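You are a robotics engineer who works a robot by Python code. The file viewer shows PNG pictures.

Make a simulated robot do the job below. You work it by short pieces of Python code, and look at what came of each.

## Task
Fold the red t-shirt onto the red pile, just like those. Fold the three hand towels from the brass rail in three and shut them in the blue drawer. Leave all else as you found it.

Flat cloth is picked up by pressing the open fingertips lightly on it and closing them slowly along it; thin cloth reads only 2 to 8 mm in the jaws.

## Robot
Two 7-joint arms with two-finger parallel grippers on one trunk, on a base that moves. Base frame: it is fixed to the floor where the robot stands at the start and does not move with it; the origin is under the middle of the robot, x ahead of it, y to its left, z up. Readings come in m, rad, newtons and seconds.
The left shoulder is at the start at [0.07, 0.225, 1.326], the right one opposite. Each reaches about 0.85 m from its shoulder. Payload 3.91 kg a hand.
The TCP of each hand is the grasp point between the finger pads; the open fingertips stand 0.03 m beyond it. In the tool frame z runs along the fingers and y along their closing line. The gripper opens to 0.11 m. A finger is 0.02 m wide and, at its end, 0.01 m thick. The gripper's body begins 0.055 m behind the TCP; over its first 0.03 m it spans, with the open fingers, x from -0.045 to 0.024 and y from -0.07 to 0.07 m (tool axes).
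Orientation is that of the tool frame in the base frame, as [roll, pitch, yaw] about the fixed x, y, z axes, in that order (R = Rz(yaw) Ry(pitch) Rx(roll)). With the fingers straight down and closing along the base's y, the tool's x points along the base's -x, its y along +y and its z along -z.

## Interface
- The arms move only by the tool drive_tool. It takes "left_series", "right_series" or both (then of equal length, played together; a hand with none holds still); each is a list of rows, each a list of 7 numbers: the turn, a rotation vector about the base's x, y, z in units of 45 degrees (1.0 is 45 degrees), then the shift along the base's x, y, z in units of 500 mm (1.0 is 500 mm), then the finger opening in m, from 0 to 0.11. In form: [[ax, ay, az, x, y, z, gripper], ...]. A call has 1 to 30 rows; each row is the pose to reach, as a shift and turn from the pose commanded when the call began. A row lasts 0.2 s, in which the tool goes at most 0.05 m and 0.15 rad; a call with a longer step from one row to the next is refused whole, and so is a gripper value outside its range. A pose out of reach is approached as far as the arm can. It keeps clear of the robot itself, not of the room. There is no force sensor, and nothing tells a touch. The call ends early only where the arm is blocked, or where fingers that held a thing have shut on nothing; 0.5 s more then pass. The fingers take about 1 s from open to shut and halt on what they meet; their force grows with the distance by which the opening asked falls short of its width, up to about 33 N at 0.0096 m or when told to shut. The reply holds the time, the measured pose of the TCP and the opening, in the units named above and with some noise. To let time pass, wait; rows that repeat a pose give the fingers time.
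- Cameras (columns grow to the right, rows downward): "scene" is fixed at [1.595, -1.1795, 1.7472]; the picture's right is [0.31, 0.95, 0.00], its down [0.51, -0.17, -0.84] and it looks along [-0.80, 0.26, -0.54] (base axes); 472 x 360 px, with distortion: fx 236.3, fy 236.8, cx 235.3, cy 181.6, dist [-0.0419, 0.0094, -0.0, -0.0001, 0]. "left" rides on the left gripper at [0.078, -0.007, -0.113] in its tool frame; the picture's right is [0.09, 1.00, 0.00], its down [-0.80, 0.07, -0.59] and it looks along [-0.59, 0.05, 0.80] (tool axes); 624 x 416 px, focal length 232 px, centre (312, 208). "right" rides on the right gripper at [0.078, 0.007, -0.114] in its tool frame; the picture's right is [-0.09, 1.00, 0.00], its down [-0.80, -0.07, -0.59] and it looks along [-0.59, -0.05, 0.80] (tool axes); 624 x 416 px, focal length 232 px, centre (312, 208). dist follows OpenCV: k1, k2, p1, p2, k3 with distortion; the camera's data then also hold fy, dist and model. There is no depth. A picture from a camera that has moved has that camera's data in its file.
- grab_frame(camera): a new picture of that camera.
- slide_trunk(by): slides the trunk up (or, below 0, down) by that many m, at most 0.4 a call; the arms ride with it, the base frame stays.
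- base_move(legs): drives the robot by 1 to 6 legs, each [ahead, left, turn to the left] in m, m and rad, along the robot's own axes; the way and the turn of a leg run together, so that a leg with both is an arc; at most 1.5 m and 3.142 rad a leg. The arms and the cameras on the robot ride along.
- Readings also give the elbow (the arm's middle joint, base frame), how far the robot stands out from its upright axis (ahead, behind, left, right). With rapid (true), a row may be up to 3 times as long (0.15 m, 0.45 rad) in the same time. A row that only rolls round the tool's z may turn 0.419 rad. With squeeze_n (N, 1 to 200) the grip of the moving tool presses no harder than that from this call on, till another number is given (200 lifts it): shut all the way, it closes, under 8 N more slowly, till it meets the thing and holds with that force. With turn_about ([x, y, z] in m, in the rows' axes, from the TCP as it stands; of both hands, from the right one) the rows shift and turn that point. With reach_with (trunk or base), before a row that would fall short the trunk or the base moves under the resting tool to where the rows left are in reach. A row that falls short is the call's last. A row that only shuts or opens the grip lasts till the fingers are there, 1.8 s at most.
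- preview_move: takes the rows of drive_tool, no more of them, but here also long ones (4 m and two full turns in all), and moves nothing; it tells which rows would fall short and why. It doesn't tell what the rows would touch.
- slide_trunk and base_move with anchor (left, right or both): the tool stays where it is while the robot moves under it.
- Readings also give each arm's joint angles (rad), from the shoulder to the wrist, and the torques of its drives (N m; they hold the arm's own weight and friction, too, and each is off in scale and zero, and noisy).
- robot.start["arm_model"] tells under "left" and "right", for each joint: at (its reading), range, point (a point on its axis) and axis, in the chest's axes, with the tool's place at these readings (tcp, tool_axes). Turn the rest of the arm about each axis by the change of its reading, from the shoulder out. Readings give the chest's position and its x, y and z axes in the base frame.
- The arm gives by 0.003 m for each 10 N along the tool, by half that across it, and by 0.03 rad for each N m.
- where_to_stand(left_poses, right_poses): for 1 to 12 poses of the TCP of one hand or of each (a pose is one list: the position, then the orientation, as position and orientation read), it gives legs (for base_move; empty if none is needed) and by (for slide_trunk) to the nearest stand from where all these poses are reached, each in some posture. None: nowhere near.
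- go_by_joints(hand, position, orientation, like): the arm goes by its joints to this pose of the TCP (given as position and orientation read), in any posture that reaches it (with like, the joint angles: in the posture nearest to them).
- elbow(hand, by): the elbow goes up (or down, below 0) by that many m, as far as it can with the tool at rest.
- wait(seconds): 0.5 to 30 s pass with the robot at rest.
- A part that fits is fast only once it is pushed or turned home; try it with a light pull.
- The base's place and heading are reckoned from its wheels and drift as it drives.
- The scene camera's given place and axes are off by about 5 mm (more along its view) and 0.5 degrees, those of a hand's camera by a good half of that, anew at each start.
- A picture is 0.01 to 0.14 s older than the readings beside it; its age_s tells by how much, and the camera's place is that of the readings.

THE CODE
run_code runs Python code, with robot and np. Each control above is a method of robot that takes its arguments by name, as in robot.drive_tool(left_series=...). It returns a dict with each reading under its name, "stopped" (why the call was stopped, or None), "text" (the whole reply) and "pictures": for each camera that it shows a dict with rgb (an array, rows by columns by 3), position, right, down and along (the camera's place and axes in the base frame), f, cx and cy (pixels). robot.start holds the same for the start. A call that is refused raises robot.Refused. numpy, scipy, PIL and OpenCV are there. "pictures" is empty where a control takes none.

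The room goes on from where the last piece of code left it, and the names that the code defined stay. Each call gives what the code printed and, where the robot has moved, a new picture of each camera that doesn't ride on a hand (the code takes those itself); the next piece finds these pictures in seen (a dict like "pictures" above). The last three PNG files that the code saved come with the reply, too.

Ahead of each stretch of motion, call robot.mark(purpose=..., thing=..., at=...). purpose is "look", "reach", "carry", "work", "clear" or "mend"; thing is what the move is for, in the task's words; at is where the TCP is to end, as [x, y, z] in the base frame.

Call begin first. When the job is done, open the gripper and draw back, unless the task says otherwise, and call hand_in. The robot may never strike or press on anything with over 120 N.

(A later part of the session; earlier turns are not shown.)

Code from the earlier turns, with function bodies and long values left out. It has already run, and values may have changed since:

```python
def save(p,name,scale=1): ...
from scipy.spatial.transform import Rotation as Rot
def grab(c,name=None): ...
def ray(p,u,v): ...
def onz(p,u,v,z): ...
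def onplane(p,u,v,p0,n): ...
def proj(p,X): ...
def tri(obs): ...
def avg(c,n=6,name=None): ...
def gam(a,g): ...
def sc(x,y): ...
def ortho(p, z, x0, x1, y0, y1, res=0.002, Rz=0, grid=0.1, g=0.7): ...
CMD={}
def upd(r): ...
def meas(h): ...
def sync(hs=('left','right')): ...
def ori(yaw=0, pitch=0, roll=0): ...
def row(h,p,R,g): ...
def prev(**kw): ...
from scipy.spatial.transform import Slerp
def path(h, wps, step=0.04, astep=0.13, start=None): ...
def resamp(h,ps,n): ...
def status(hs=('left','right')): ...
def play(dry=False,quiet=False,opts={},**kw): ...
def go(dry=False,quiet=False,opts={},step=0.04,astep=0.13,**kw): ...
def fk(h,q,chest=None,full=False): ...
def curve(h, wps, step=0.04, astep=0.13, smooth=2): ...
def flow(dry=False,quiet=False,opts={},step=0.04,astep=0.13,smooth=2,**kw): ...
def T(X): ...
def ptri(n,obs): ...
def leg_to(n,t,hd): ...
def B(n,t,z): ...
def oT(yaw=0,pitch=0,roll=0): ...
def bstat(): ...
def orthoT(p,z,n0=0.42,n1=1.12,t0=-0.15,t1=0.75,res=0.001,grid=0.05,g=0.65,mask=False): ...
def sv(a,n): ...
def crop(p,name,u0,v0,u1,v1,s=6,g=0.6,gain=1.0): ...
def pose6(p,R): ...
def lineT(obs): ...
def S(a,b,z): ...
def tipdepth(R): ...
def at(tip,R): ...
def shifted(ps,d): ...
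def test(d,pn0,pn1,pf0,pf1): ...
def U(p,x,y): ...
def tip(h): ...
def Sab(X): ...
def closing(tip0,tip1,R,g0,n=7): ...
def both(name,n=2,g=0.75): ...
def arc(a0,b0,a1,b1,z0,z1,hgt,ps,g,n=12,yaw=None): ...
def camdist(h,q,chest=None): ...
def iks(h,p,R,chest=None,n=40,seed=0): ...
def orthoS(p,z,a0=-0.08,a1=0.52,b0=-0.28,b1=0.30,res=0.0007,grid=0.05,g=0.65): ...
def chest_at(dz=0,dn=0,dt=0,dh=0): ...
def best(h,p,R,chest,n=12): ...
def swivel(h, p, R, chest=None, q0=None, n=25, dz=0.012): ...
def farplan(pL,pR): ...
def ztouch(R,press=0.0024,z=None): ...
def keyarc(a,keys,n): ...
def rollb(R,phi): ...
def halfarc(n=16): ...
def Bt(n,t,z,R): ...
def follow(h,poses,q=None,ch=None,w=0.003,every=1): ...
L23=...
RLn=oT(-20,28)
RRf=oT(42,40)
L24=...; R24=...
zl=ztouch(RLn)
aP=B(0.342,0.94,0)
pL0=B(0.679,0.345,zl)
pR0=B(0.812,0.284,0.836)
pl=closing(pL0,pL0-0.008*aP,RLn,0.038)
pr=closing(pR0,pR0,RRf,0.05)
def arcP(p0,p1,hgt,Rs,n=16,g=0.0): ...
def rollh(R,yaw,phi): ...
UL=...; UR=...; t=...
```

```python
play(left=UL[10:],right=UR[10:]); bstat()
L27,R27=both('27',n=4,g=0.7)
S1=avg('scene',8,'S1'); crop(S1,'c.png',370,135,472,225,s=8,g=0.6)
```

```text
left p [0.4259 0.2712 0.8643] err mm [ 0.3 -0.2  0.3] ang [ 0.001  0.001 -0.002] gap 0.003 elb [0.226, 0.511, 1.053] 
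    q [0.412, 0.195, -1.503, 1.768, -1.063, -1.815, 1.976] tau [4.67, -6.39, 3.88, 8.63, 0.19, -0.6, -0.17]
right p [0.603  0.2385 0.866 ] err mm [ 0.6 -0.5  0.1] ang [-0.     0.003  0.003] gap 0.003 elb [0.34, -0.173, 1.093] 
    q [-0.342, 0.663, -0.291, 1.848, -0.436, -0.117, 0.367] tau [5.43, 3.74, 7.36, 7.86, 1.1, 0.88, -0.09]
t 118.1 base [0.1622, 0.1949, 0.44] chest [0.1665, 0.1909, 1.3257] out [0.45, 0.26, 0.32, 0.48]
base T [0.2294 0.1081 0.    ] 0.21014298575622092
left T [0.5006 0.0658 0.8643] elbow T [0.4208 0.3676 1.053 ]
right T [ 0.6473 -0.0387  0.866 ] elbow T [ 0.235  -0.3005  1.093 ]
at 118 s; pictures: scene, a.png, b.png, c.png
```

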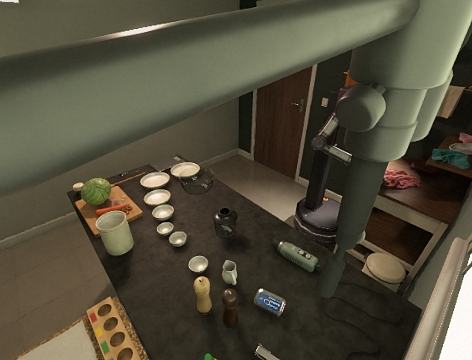

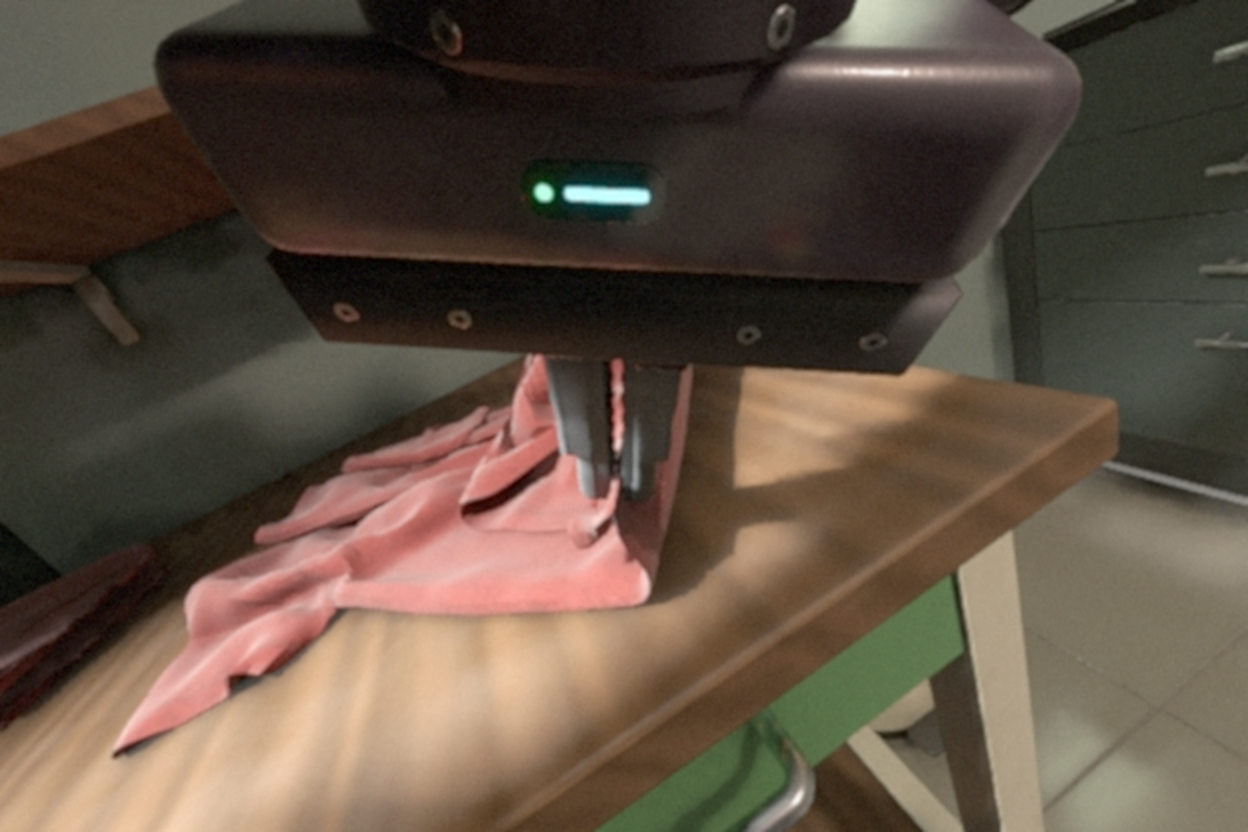

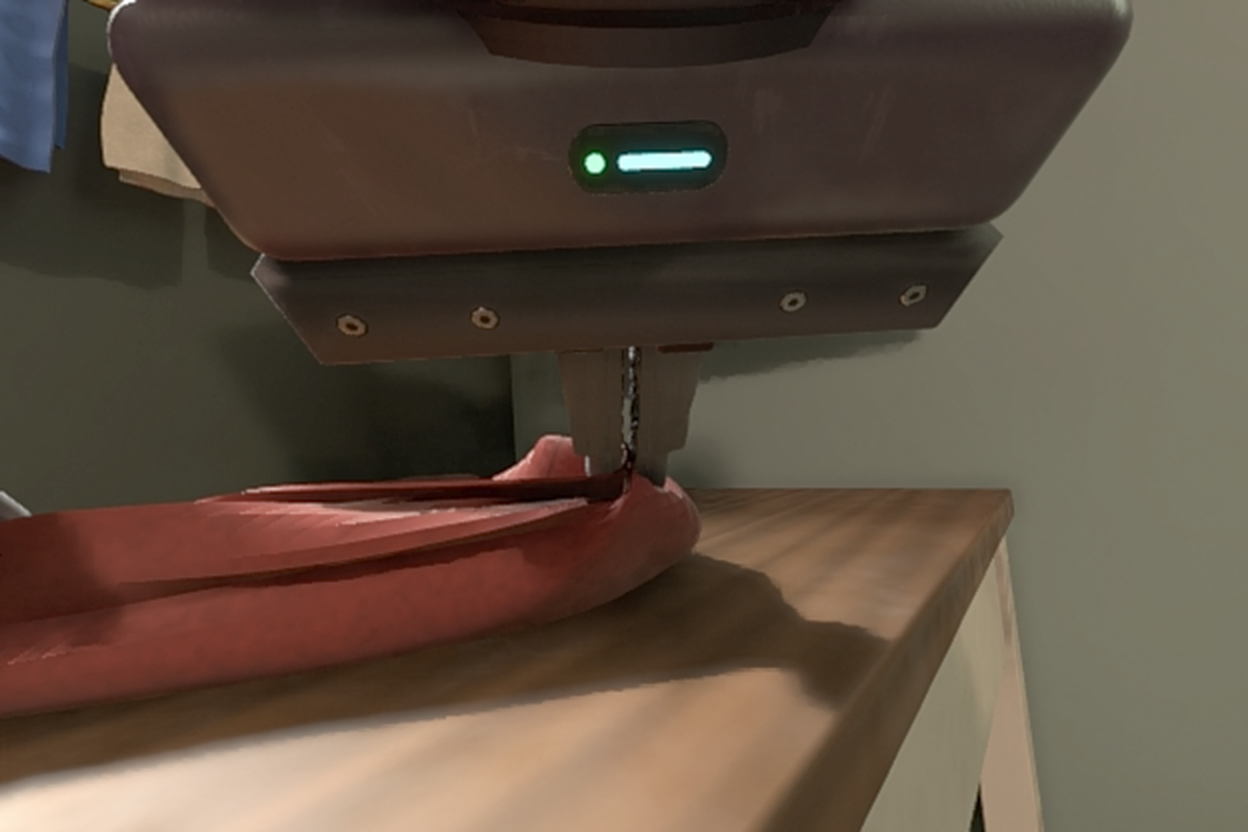

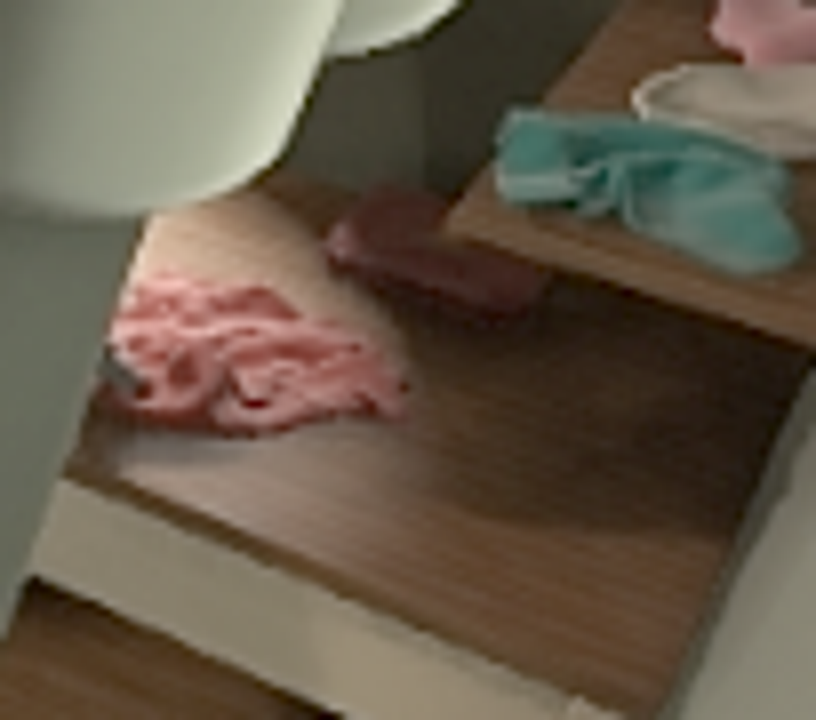

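```python
Rv=oT(55,28)
go(right=[(None,None,0.05)],quiet=True)
W=dict(right=[(at(B(0.64,-0.05,0.90),oT(48,50)),oT(48,50),0.08),(at(B(0.63,-0.07,1.01),Rv),Rv,0.11)])
t=flow(dry=True,**W)
if 'fall short' in t:
    Rv=oT(55,36); W['right'][1]=(at(B(0.63,-0.07,1.01),Rv),Rv,0.11); t=flow(dry=True,**W)
if 'fall short' not in t:
    flow(**W); bstat()
    L28,R28=both('28',n=4,g=0.7)
    sv(orthoT(R28,0.81,0.45,1.0,-0.12,0.48,res=0.0006),'c.png')
```

```text
5 rows: every row is in reach
right p [0.5985 0.1892 1.0363] err mm [ 0.4  0.3 -0.2] ang [ 0.003 -0.004  0.002] gap 0.1101 elb [0.481, -0.186, 1.171] 
    q [0.257, 1.007, -0.265, 2.271, -1.443, -0.325, 1.346] tau [9.7, 4.68, 8.95, 3.15, 0.86, 0.18, 0.01]
t 121.1 base [0.1622, 0.1949, 0.44] chest [0.1676, 0.1915, 1.3257] out [0.46, 0.26, 0.32, 0.56]
base T [0.2294 0.1081 0.    ] 0.21014298575622092
left T [0.5007 0.0662 0.8642] elbow T [0.4195 0.3671 1.053 ]
right T [ 0.6224 -0.0815  1.0363] elbow T [ 0.3573 -0.3719  1.171 ]
at 121 s; pictures: scene, a.png, b.png, c.png
```

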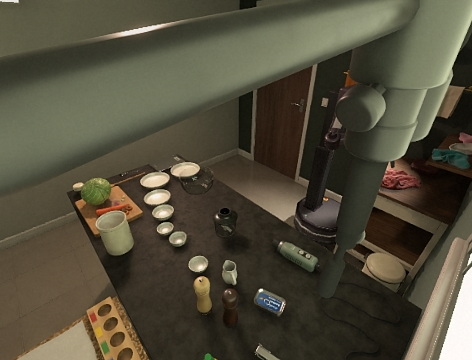

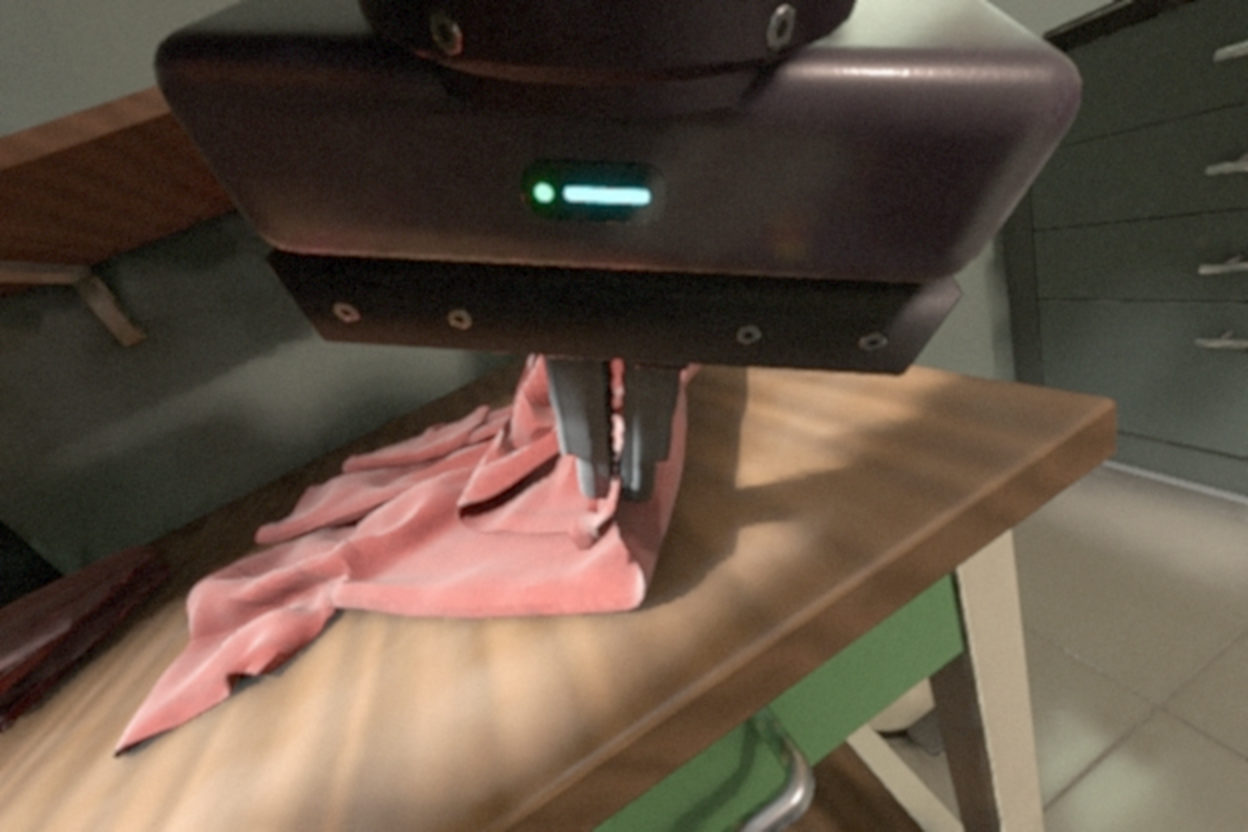

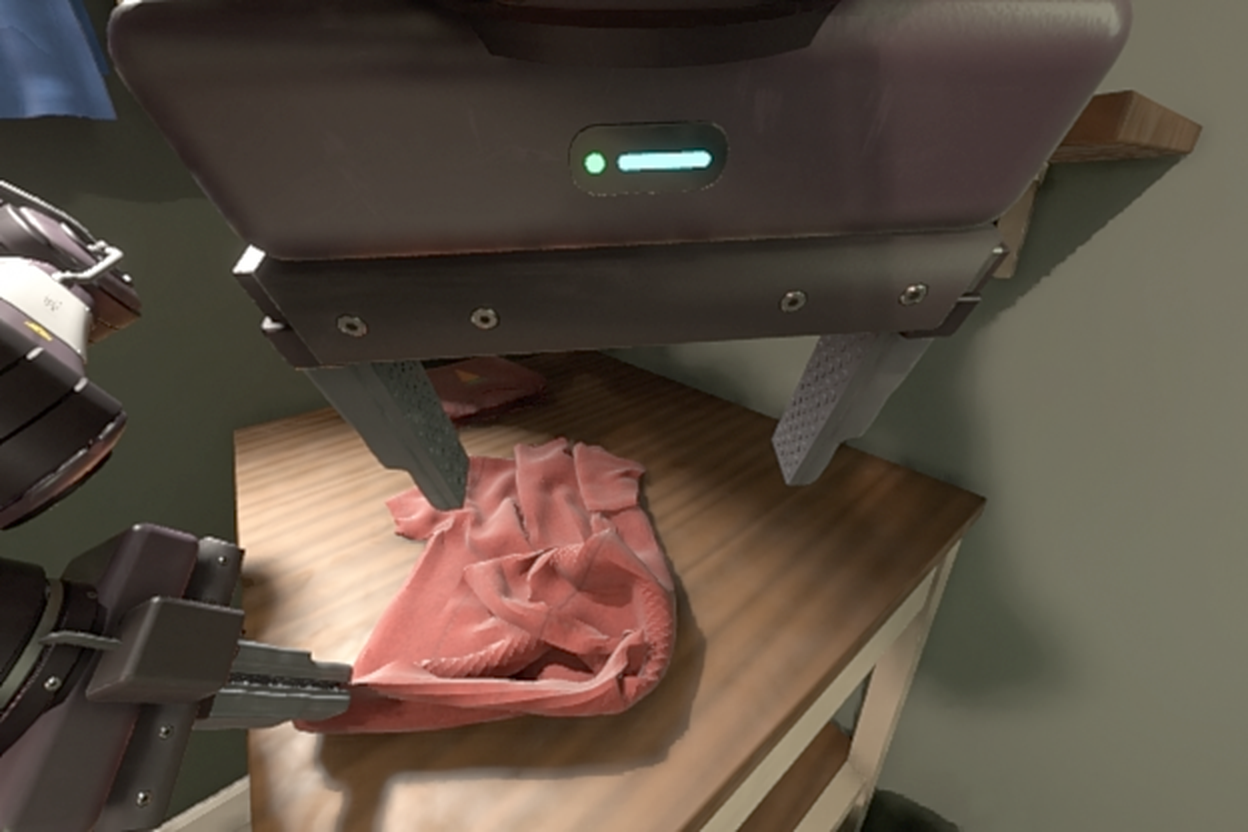

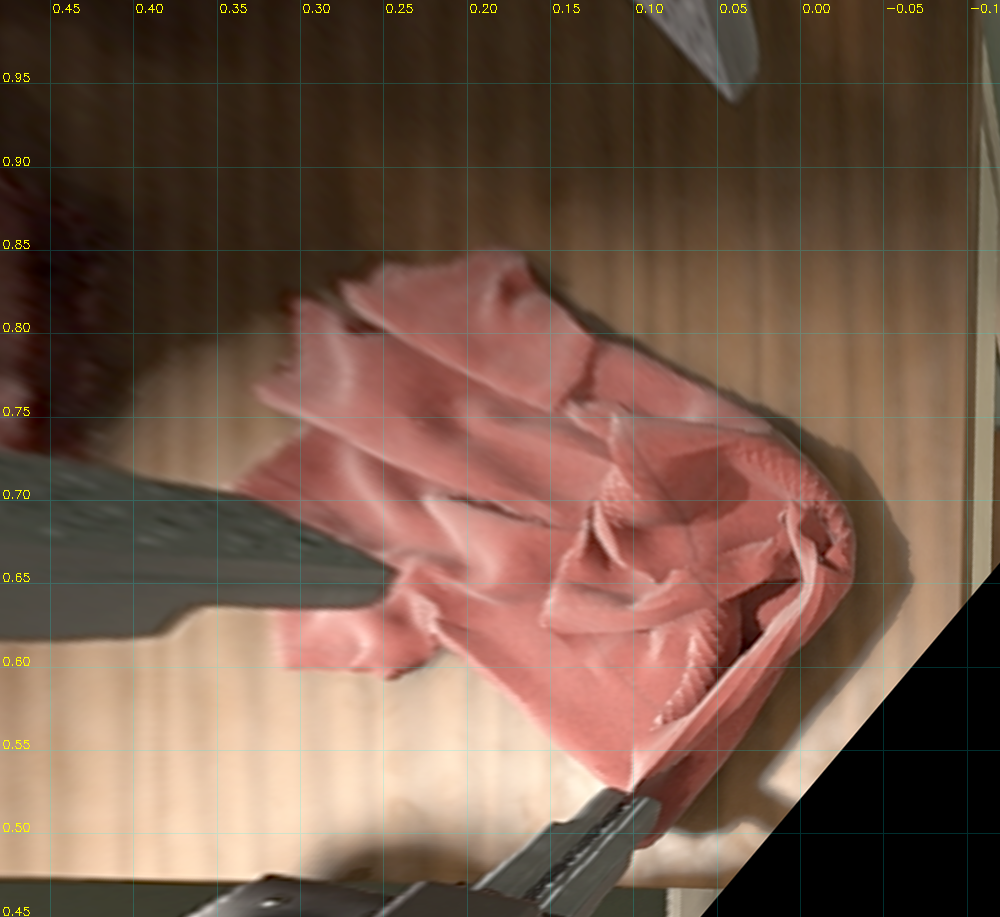

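```python
Rv=oT(-20,30)
go(left=[(None,None,0.05)],quiet=True)
W=dict(left=[(at(B(0.52,0.11,0.91),oT(-24,32)),oT(-24,32),0.08),(at(B(0.64,0.30,0.96),Rv),Rv,0.11)])
t=flow(dry=True,**W)
if 'fall short' not in t:
    robot.mark(purpose="mend",thing="red t-shirt",at=list(W['left'][-1][0]))
    flow(**W); bstat()
    L29,R29=both('29',n=6,g=0.7)
    sv(orthoT(L29,0.81,0.55,0.92,0.05,0.45,res=0.0004,grid=0.02),'c.png')
```

```text
10 rows: every row is in reach
left p [0.4376 0.5411 0.9855] err mm [-0.7  0.  -0.5] ang [-0.003 -0.002 -0.003] gap 0.1094 elb [0.087, 0.72, 1.288] 
    q [1.154, 1.332, -1.62, 2.346, -0.766, -0.634, 1.918] tau [6.49, 2.85, 7.48, 3.74, 1.12, -0.3, -0.11]
t 125.4 base [0.1622, 0.1949, 0.44] chest [0.1665, 0.1929, 1.3253] out [0.46, 0.26, 0.58, 0.56]
base T [0.2294 0.1081 0.    ] 0.21014298575622092
left T [0.6253 0.3055 0.9855] elbow T [0.3831 0.6158 1.288 ]
right T [ 0.622  -0.0804  1.0367] elbow T [ 0.3573 -0.3719  1.171 ]
at 128 s; pictures: scene, a.png, b.png, c.png
```

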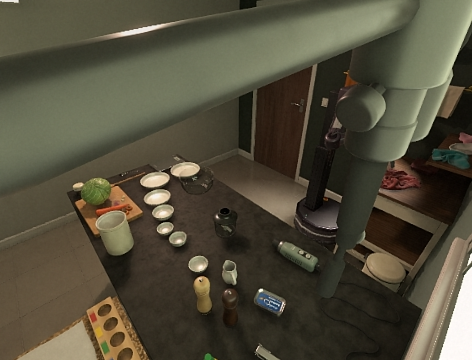

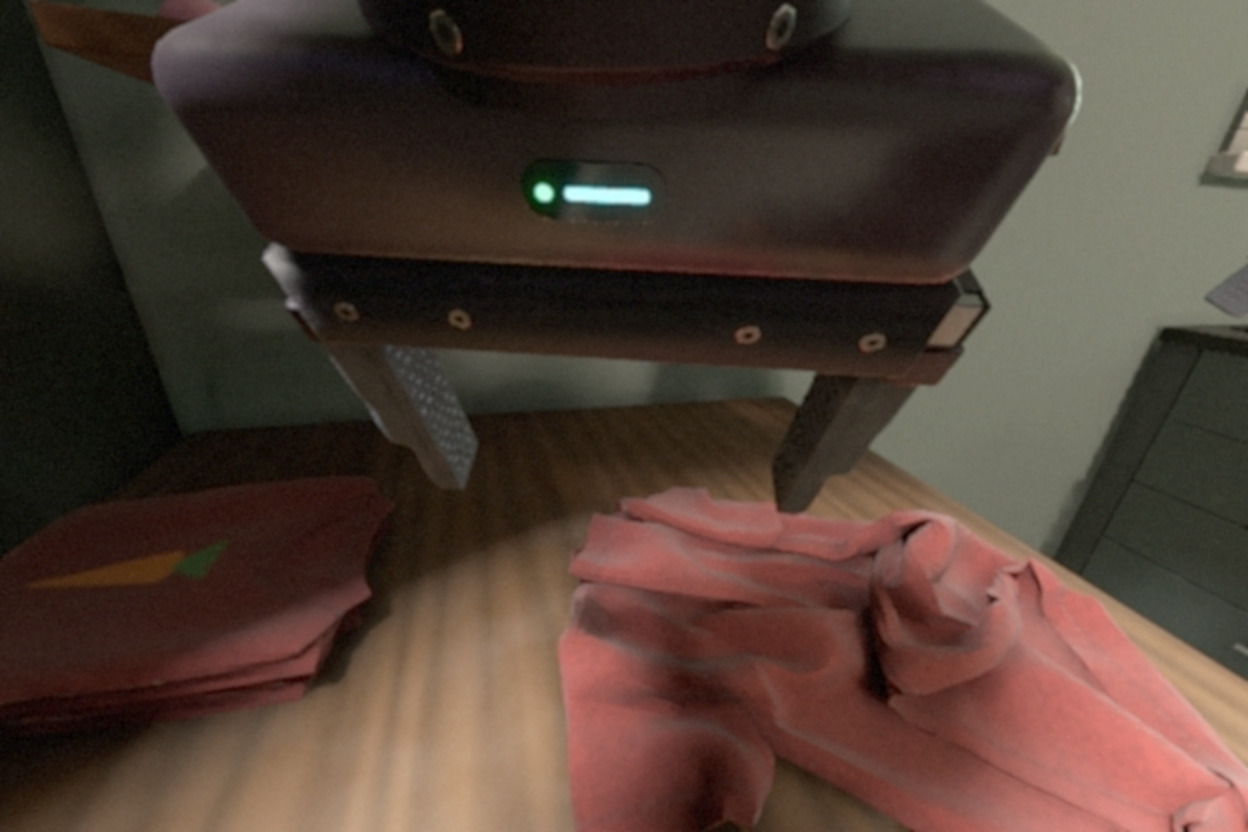

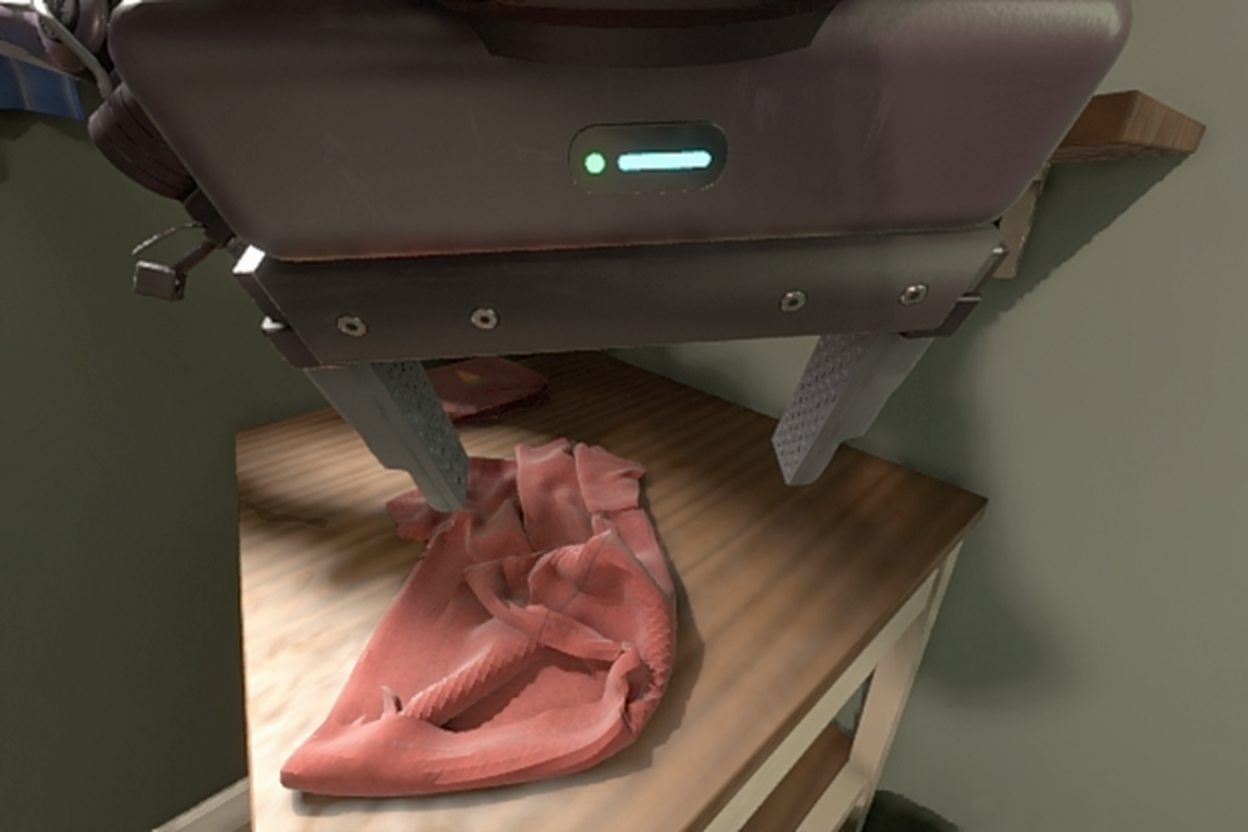

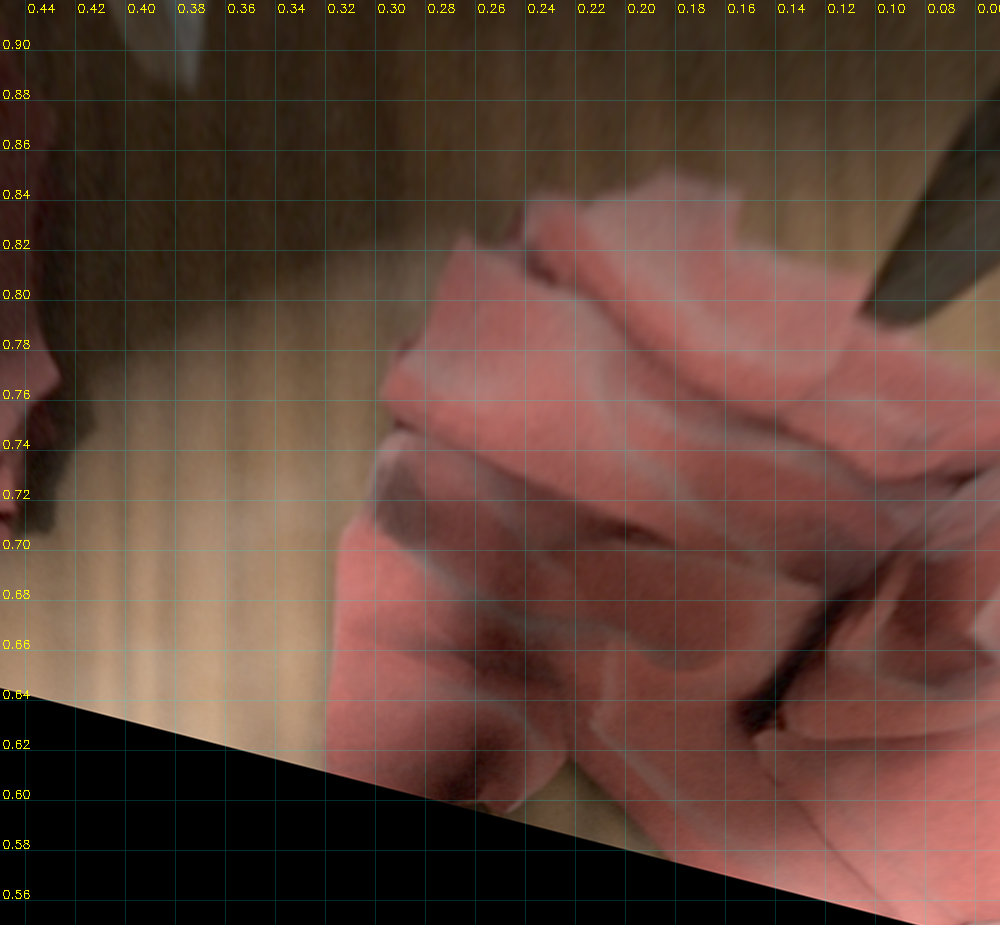

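```python
RLn=oT(-10,28); RRf=oT(35,40)
W=dict(left=[(at(B(0.68,0.295,0.86),RLn),RLn,0.04)],right=[(at(B(0.74,0.10,0.94),oT(42,42)),oT(42,42),0.07),(at(B(0.815,0.215,0.875),RRf),RRf,0.04)])
t=flow(dry=True,**W)
if 'fall short' not in t:
    robot.mark(purpose="mend",thing="red t-shirt",at=list(at(B(0.685,0.295,0.806),RLn)))
    r=robot.elbow(hand='left',by=-0.12); upd(r); bstat()
    flow(**W); bstat()
    L30,R30=both('30',n=6,g=0.65)
```

```text
10 rows: every row is in reach
base T [0.2294 0.1081 0.    ] 0.21014298575622092
left T [0.6253 0.3049 0.9858] elbow T [0.3205 0.5832 1.166 ]
right T [ 0.6217 -0.0807  1.0367] elbow T [ 0.3582 -0.3723  1.171 ]
left p [0.4775 0.552  0.8861] err mm [-0.5  0.9 -0.4] ang [-0.003 -0.001  0.   ] gap 0.0403 elb [0.064, 0.63, 1.116] 
    q [0.031, 0.831, -0.536, 1.997, -0.716, -0.929, 1.389] tau [6.69, 5.47, 6.98, 7.34, 0.79, 0.14, -0.09]
right p [0.6381 0.5234 0.8978] err mm [-0.   0.8 -0.2] ang [-0.003 -0.004  0.003] gap 0.0403 elb [0.496, 0.071, 1.087] 
    q [0.613, 0.136, -1.012, 1.286, -0.394, -0.803, 0.866] tau [16.42, -4.31, 7.7, 7.88, 0.92, 0.5, -0.04]
t 133.3 base [0.1622, 0.1949, 0.44] chest [0.1667, 0.1945, 1.3253] out [0.61, 0.26, 0.52, 0.33]
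base T [0.2294 0.1081 0.    ] 0.21014298575622092
left T [0.666  0.2985 0.8861] elbow T [0.3243 0.5439 1.116 ]
right T [0.7995 0.2047 0.8978] elbow T [ 0.4795 -0.1453  1.087 ]
at 133 s; pictures: scene, a.png, b.png
```

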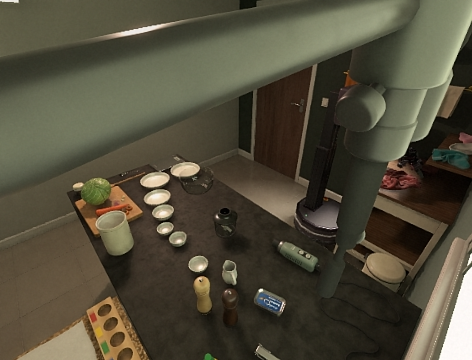

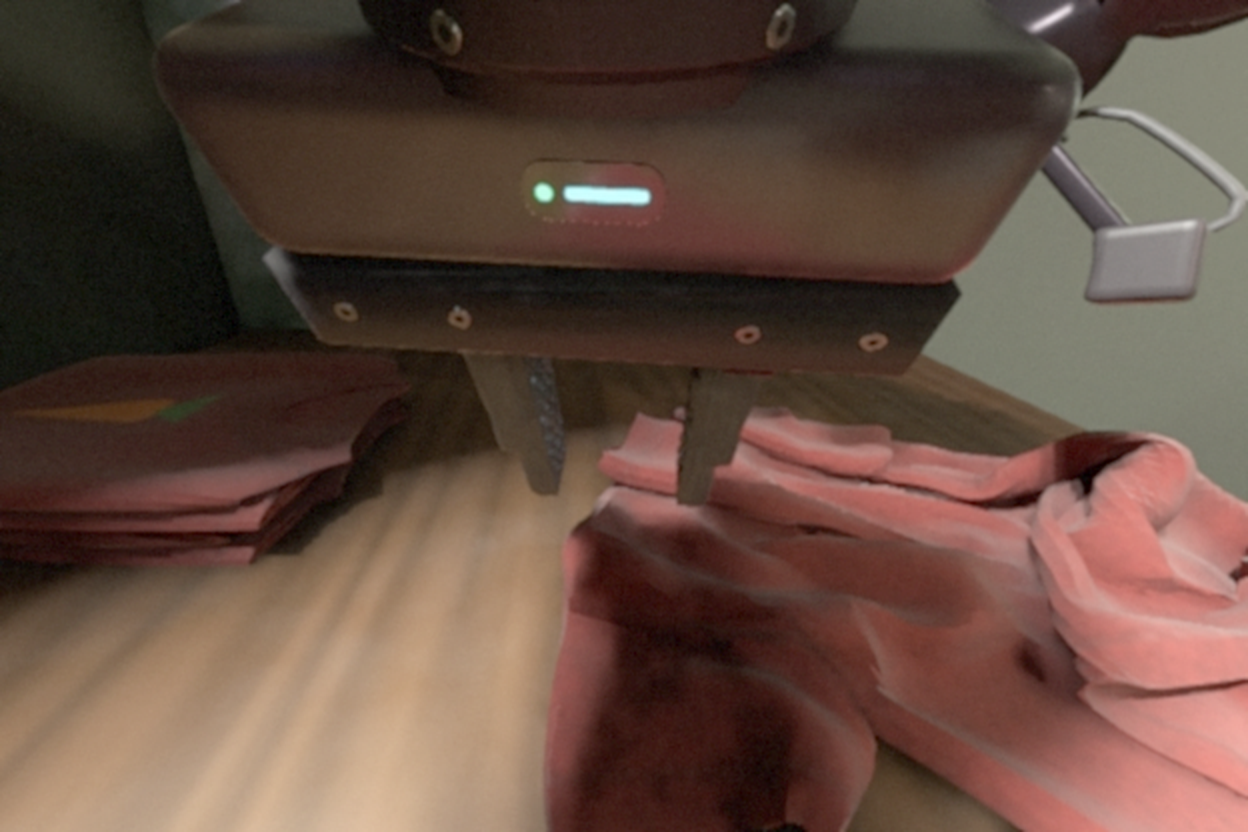

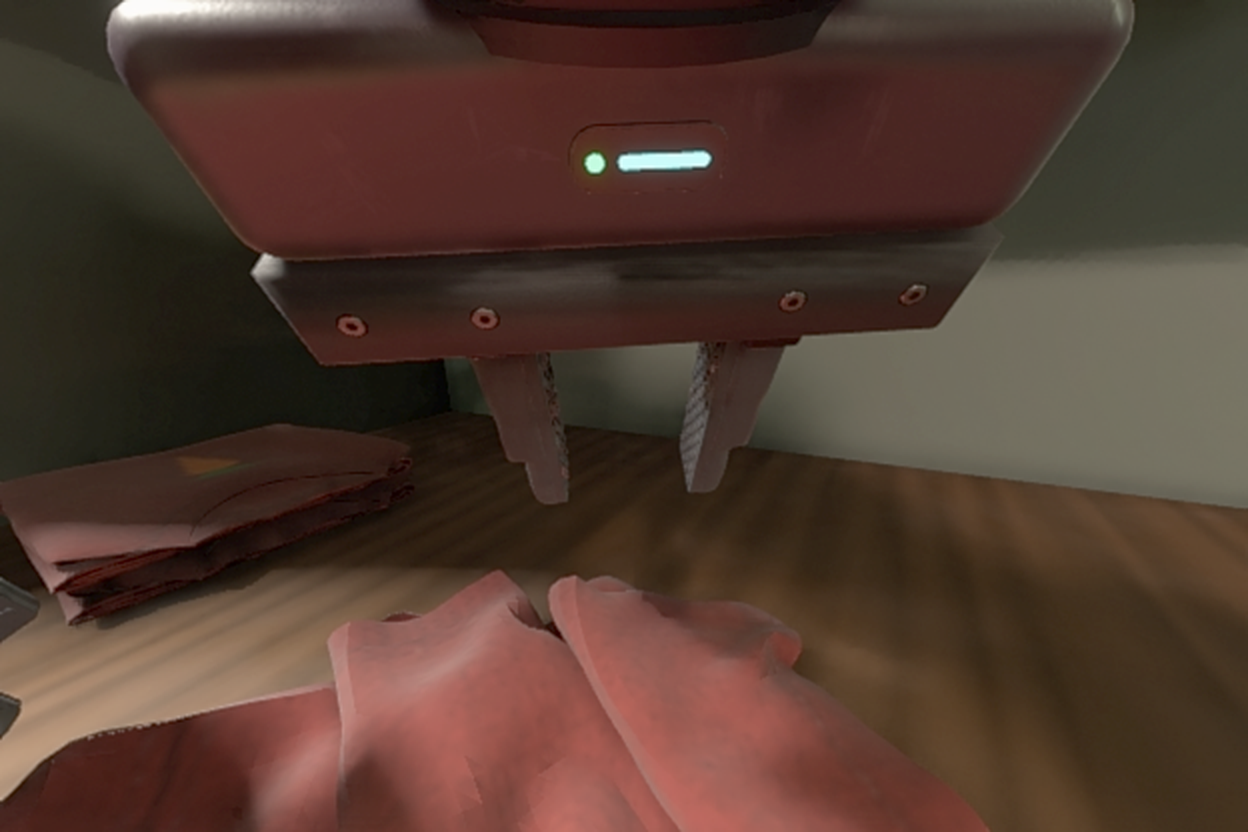

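```python
ptri('hinge top end',[U(R30,562,580),U(L29,622,503),U(R29,577,445)])
ptri('hinge top end',[U(R30,562,580),U(L30,677,411),U(R29,577,445)])
ptri('collar tip',[U(R30,500,570),U(L29,594,513),U(L30,638,413)])
ptri('collar tip near',[U(R30,330,640),U(L29,570,570),U(L30,600,462)])
ptri('sleeve tip',[U(R30,800,645),U(L29,708,490),U(R29,645,467)])
ptri('kink',[U(L30,567,540),U(L29,561,640)])
sv(np.concatenate([orthoT(L30,0.806,0.6,0.8,0.2,0.4,res=0.0004,grid=0.02,g=0.5),orthoT(R30,0.82,0.7,0.9,0.1,0.3,res=0.0004,grid=0.02,g=0.5)],1),'c.png')
```

```text
hinge top end [0.6294 0.5643 0.8274] T [0.8089 0.2454 0.8274] [array([ 3. , -1.9]), array([-0.5, -0.5]), array([-1. ,  0.8])]
hinge top end [0.6295 0.5655 0.8257] T [0.8095 0.2465 0.8257] [array([ 3.4, -3.2]), array([-0.4,  0.8]), array([-1. ,  0.4])]
collar tip [0.6139 0.5864 0.8267] T [0.8041 0.272  0.8267] [array([ 0.4, -2.2]), array([0.8, 0.4]), array([-0.8,  0.8])]
collar tip near [0.5525 0.5881 0.8235] T [0.7493 0.2995 0.8235] [array([ 0.6, -1.1]), array([0.2, 0.8]), array([ 0. , -0.4])]
sleeve tip [0.6897 0.4954 0.8173] T [0.8345 0.1575 0.8173] [array([-1. ,  3.1]), array([0.7, 1.8]), array([ 1. , -2.3])]
kink [0.4972 0.5791 0.8208] T [0.6954 0.3147 0.8208] [array([-1.3,  1. ]), array([ 0.9, -0.9])]
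at 133 s; pictures: c.png
```

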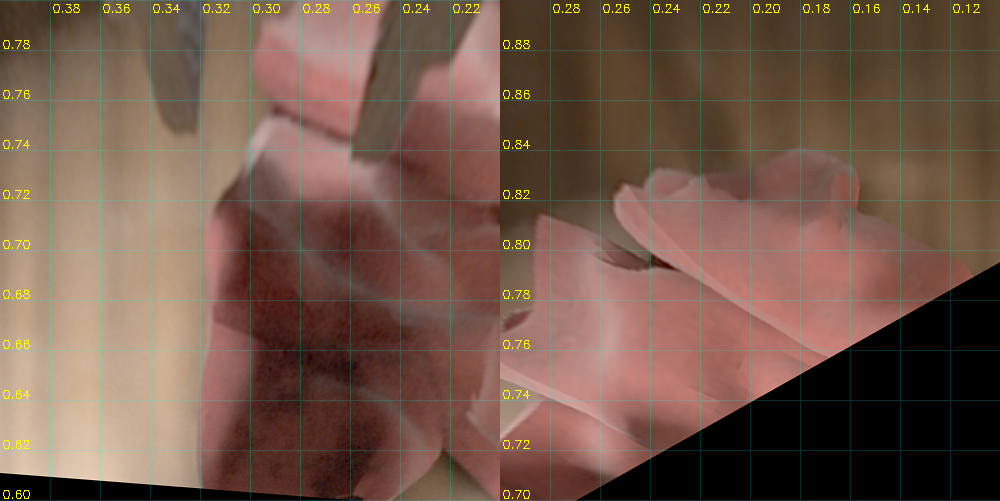

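```python
zl=ztouch(RLn)
pL0=B(0.683,0.291,zl); pR0=B(0.8136,0.233,0.818)
go(left=[(at(pL0+[0,0,0.01],RLn),RLn,0.038,0.02),(at(pL0,RLn),RLn,0.038,0.006)],right=[(at(pR0+[0,0,0.02],RRf),RRf,0.037,0.02),(at(pR0,RRf),RRf,0.037,0.01)])
pl=closing(pL0,pL0,RLn,0.038); pr=closing(pR0,pR0,RRf,0.037)
play(left=pl+[pl[-1]],right=pr+[pr[-1]])
L31,R31=both('31',n=4,g=0.6)
```

```text
left p [0.4828 0.5494 0.833 ] err mm [0.4 0.7 2.6] ang [-0.006 -0.005 -0.   ] gap 0.0371 elb [0.07, 0.622, 1.108] 
    q [0.047, 0.796, -0.675, 1.848, -0.45, -0.862, 1.196] tau [4.48, 5.55, 4.24, 5.95, 0.33, 0.0, -0.14]
right p [0.6288 0.5383 0.8407] err mm [-0.5 -0.  -0.3] ang [-0.001  0.004  0.003] gap 0.0374 elb [0.486, 0.095, 1.087] 
    q [0.625, 0.051, -1.115, 1.063, -0.264, -0.663, 0.829] tau [16.21, -4.82, 6.81, 7.51, 0.9, 0.56, 0.0]
t 135.4 base [0.1622, 0.1949, 0.44] chest [0.1658, 0.1942, 1.3257] out [0.61, 0.26, 0.51, 0.3]
left p [0.4832 0.549  0.8331] err mm [0.8 0.3 2.7] ang [-0.008 -0.008 -0.   ] gap 0.003 elb [0.069, 0.622, 1.108] 
    q [0.045, 0.794, -0.675, 1.85, -0.445, -0.86, 1.194] tau [4.63, 5.94, 4.17, 5.46, 0.34, -0.12, -0.12]
right p [0.6292 0.5385 0.8416] err mm [-0.1  0.2  0.6] ang [-0.002  0.003  0.002] gap 0.0034 elb [0.486, 0.095, 1.087] 
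    q [0.625, 0.051, -1.115, 1.065, -0.265, -0.667, 0.829] tau [16.75, -5.4, 6.76, 7.52, 0.89, 0.56, -0.03]
t 143.8 base [0.1622, 0.1949, 0.44] chest [0.166, 0.1942, 1.3257] out [0.6, 0.26, 0.51, 0.3]
at 144 s; pictures: scene, a.png, b.png
```

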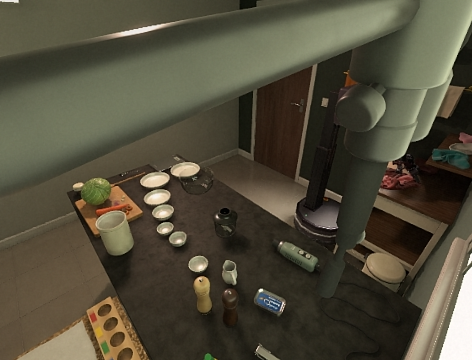

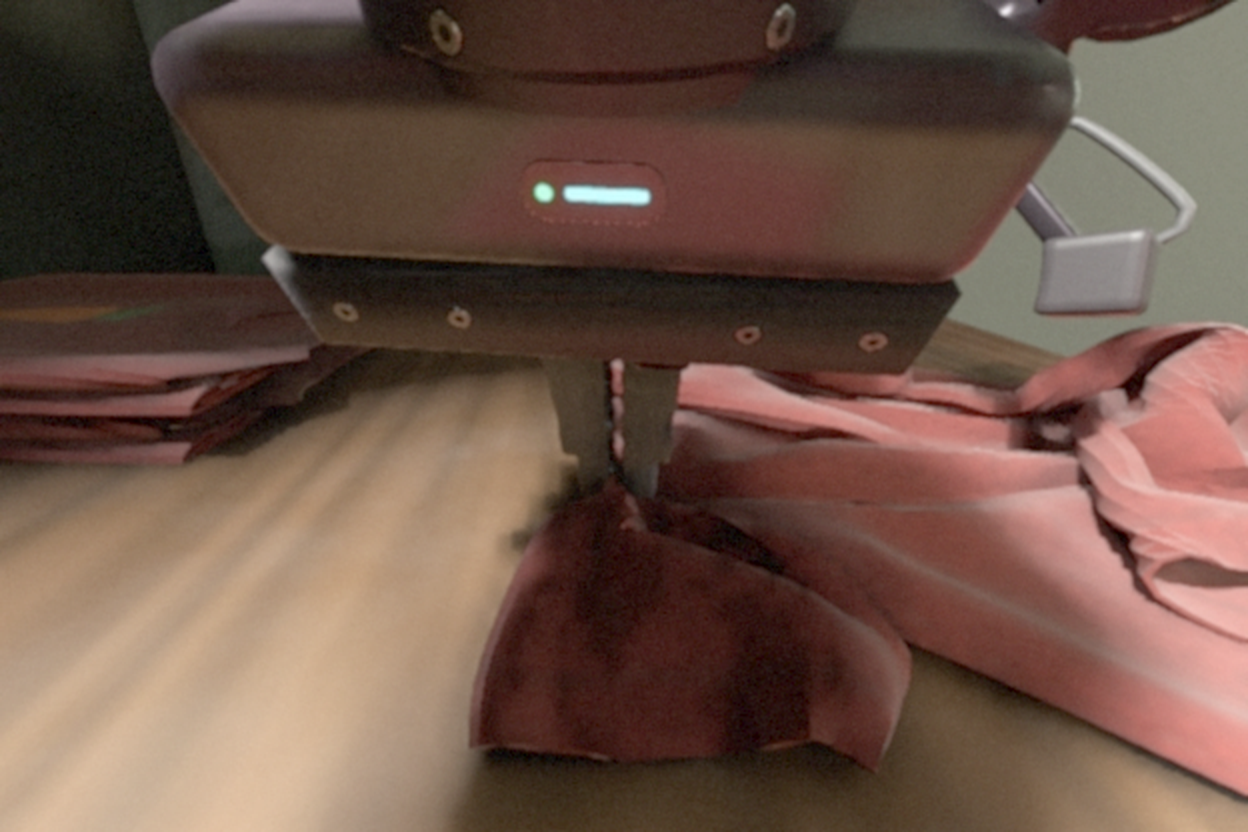

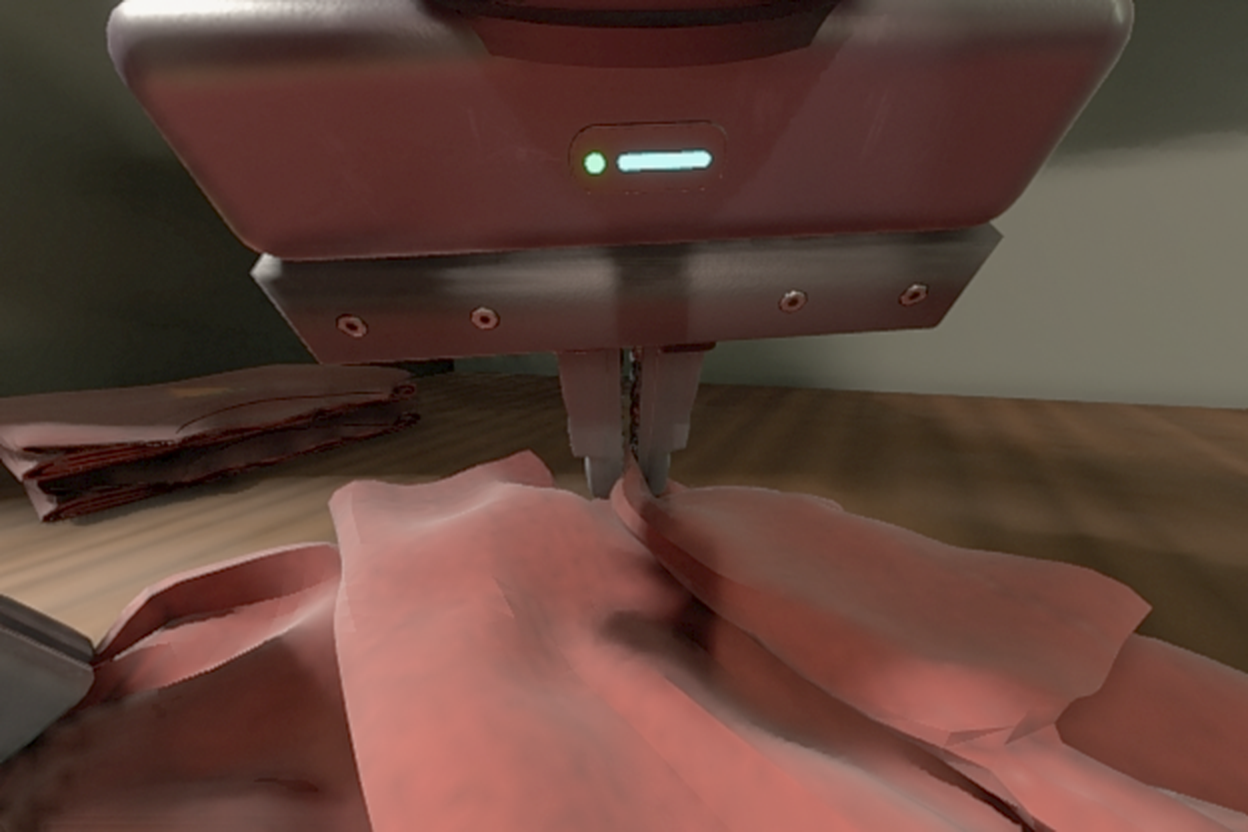

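```python
W=dict(left=[Bt(0.655,0.275,0.89,oT(-14,32)),Bt(0.58,0.10,1.02,oT(-30,42)),Bt(0.55,-0.05,1.04,oT(-38,45)),Bt(0.545,-0.15,1.04,oT(-42,45))],
       right=[Bt(0.825,0.21,0.90,oT(32,42)),Bt(0.815,0.045,1.02,oT(20,47)),Bt(0.81,-0.105,1.04,oT(12,48)),Bt(0.805,-0.205,1.04,oT(8,48))])
def pair(W,step=0.03,astep=0.13,smooth=2):
    # both hands pass their k-th waypoints together
    hs=list(W); cur={h:tuple(CMD[h]) for h in hs}; fine={h:[cur[h]] for h in hs}
    for k in range(len(W[hs[0]])):
        n=1
        for h in hs:
            p,R,g=W[h][k][:3]; n=max(n,int(np.ceil(6*max(np.linalg.norm(p-cur[h][0])/step,(R*cur[h][1].inv()).magnitude()/astep))))
        for h in hs:
            p,R,g=W[h][k][:3]; p0,R0_,g0=cur[h]; rv=(R*R0_.inv()).as_rotvec()
            fine[h]+=[(p0+(p-p0)*i/n,Rot.from_rotvec(rv*i/n)*R0_,g0+(g-g0)*i/n) for i in range(1,n+1)]; cur[h]=(p,R,g)
    from scipy.ndimage import gaussian_filter1d
    out={}
    for h in hs:
        f=fine[h]; Q=np.array([a[1].as_quat() for a in f])
        for i in range(1,len(Q)):
            if Q[i]@Q[i-1]<0: Q[i]*=-1
        A=np.c_[[a[0] for a in f],Q,[a[2] for a in f]]; A0=A.copy()
        k=min(len(A)-1,int(smooth*12))
        A=gaussian_filter1d(np.r_[2*A[0]-A[k:0:-1],A,2*A[-1]-A[-2:-k-2:-1]],smooth*3,axis=0,mode='nearest')[k:-k]; A[0]=A0[0];A[-1]=A0[-1]
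        n=int(np.ceil((len(A)-1)/6)); out[h]=[]
        for s in np.linspace(0,len(A)-1,n+1)[1:]:
            a=np.array([np.interp(s,np.arange(len(A)),A[:,j]) for j in range(8)])
            out[h].append((a[:3],Rot.from_quat(a[3:7]),float(np.clip(a[7],0,0.11))))
    return out
P=pair(W); t=play(dry=True,**P)
if 'fall short' not in t:
    robot.mark(purpose="mend",thing="red t-shirt",at=list(P['left'][-1][0]))
    play(**P); bstat()
    L32,R32=both('32',n=4,g=0.6)
    S1=avg('scene',8,'S1'); crop(S1,'c.png',350,135,472,265,s=8,g=0.6)
```

```text
20 rows: every row is in reach
left p [0.5378 0.1001 1.0607] err mm [ 0.8 -0.5 -0.5] ang [-0.002 -0.003 -0.001] gap 0.0029 elb [0.31, 0.463, 1.086] 
    q [0.623, -0.068, -1.395, 1.901, -0.499, -1.463, 1.335] tau [6.61, -10.65, 6.44, 8.42, 0.91, 0.17, -0.13]
right p [0.7975 0.1418 1.06  ] err mm [-0.  -0.5 -0.1] ang [ 0.001  0.003 -0.001] gap 0.0032 elb [0.448, -0.174, 1.131] 
    q [0.08, 0.852, 0.019, 1.986, -0.949, -0.686, 1.326] tau [11.79, 6.19, 10.41, 5.15, 1.45, 0.21, 0.03]
t 149.0 base [0.1622, 0.1949, 0.44] chest [0.168, 0.1904, 1.3257] out [0.58, 0.26, 0.28, 0.53]
base T [0.2294 0.1081 0.    ] 0.21014298575622092
left T [ 0.5297 -0.1366  1.0607] elbow T [0.4766 0.2886 1.086 ]
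right T [ 0.7827 -0.2085  1.06  ] elbow T [ 0.3325 -0.347   1.131 ]
at 152 s; pictures: scene, a.png, b.png, c.png
```

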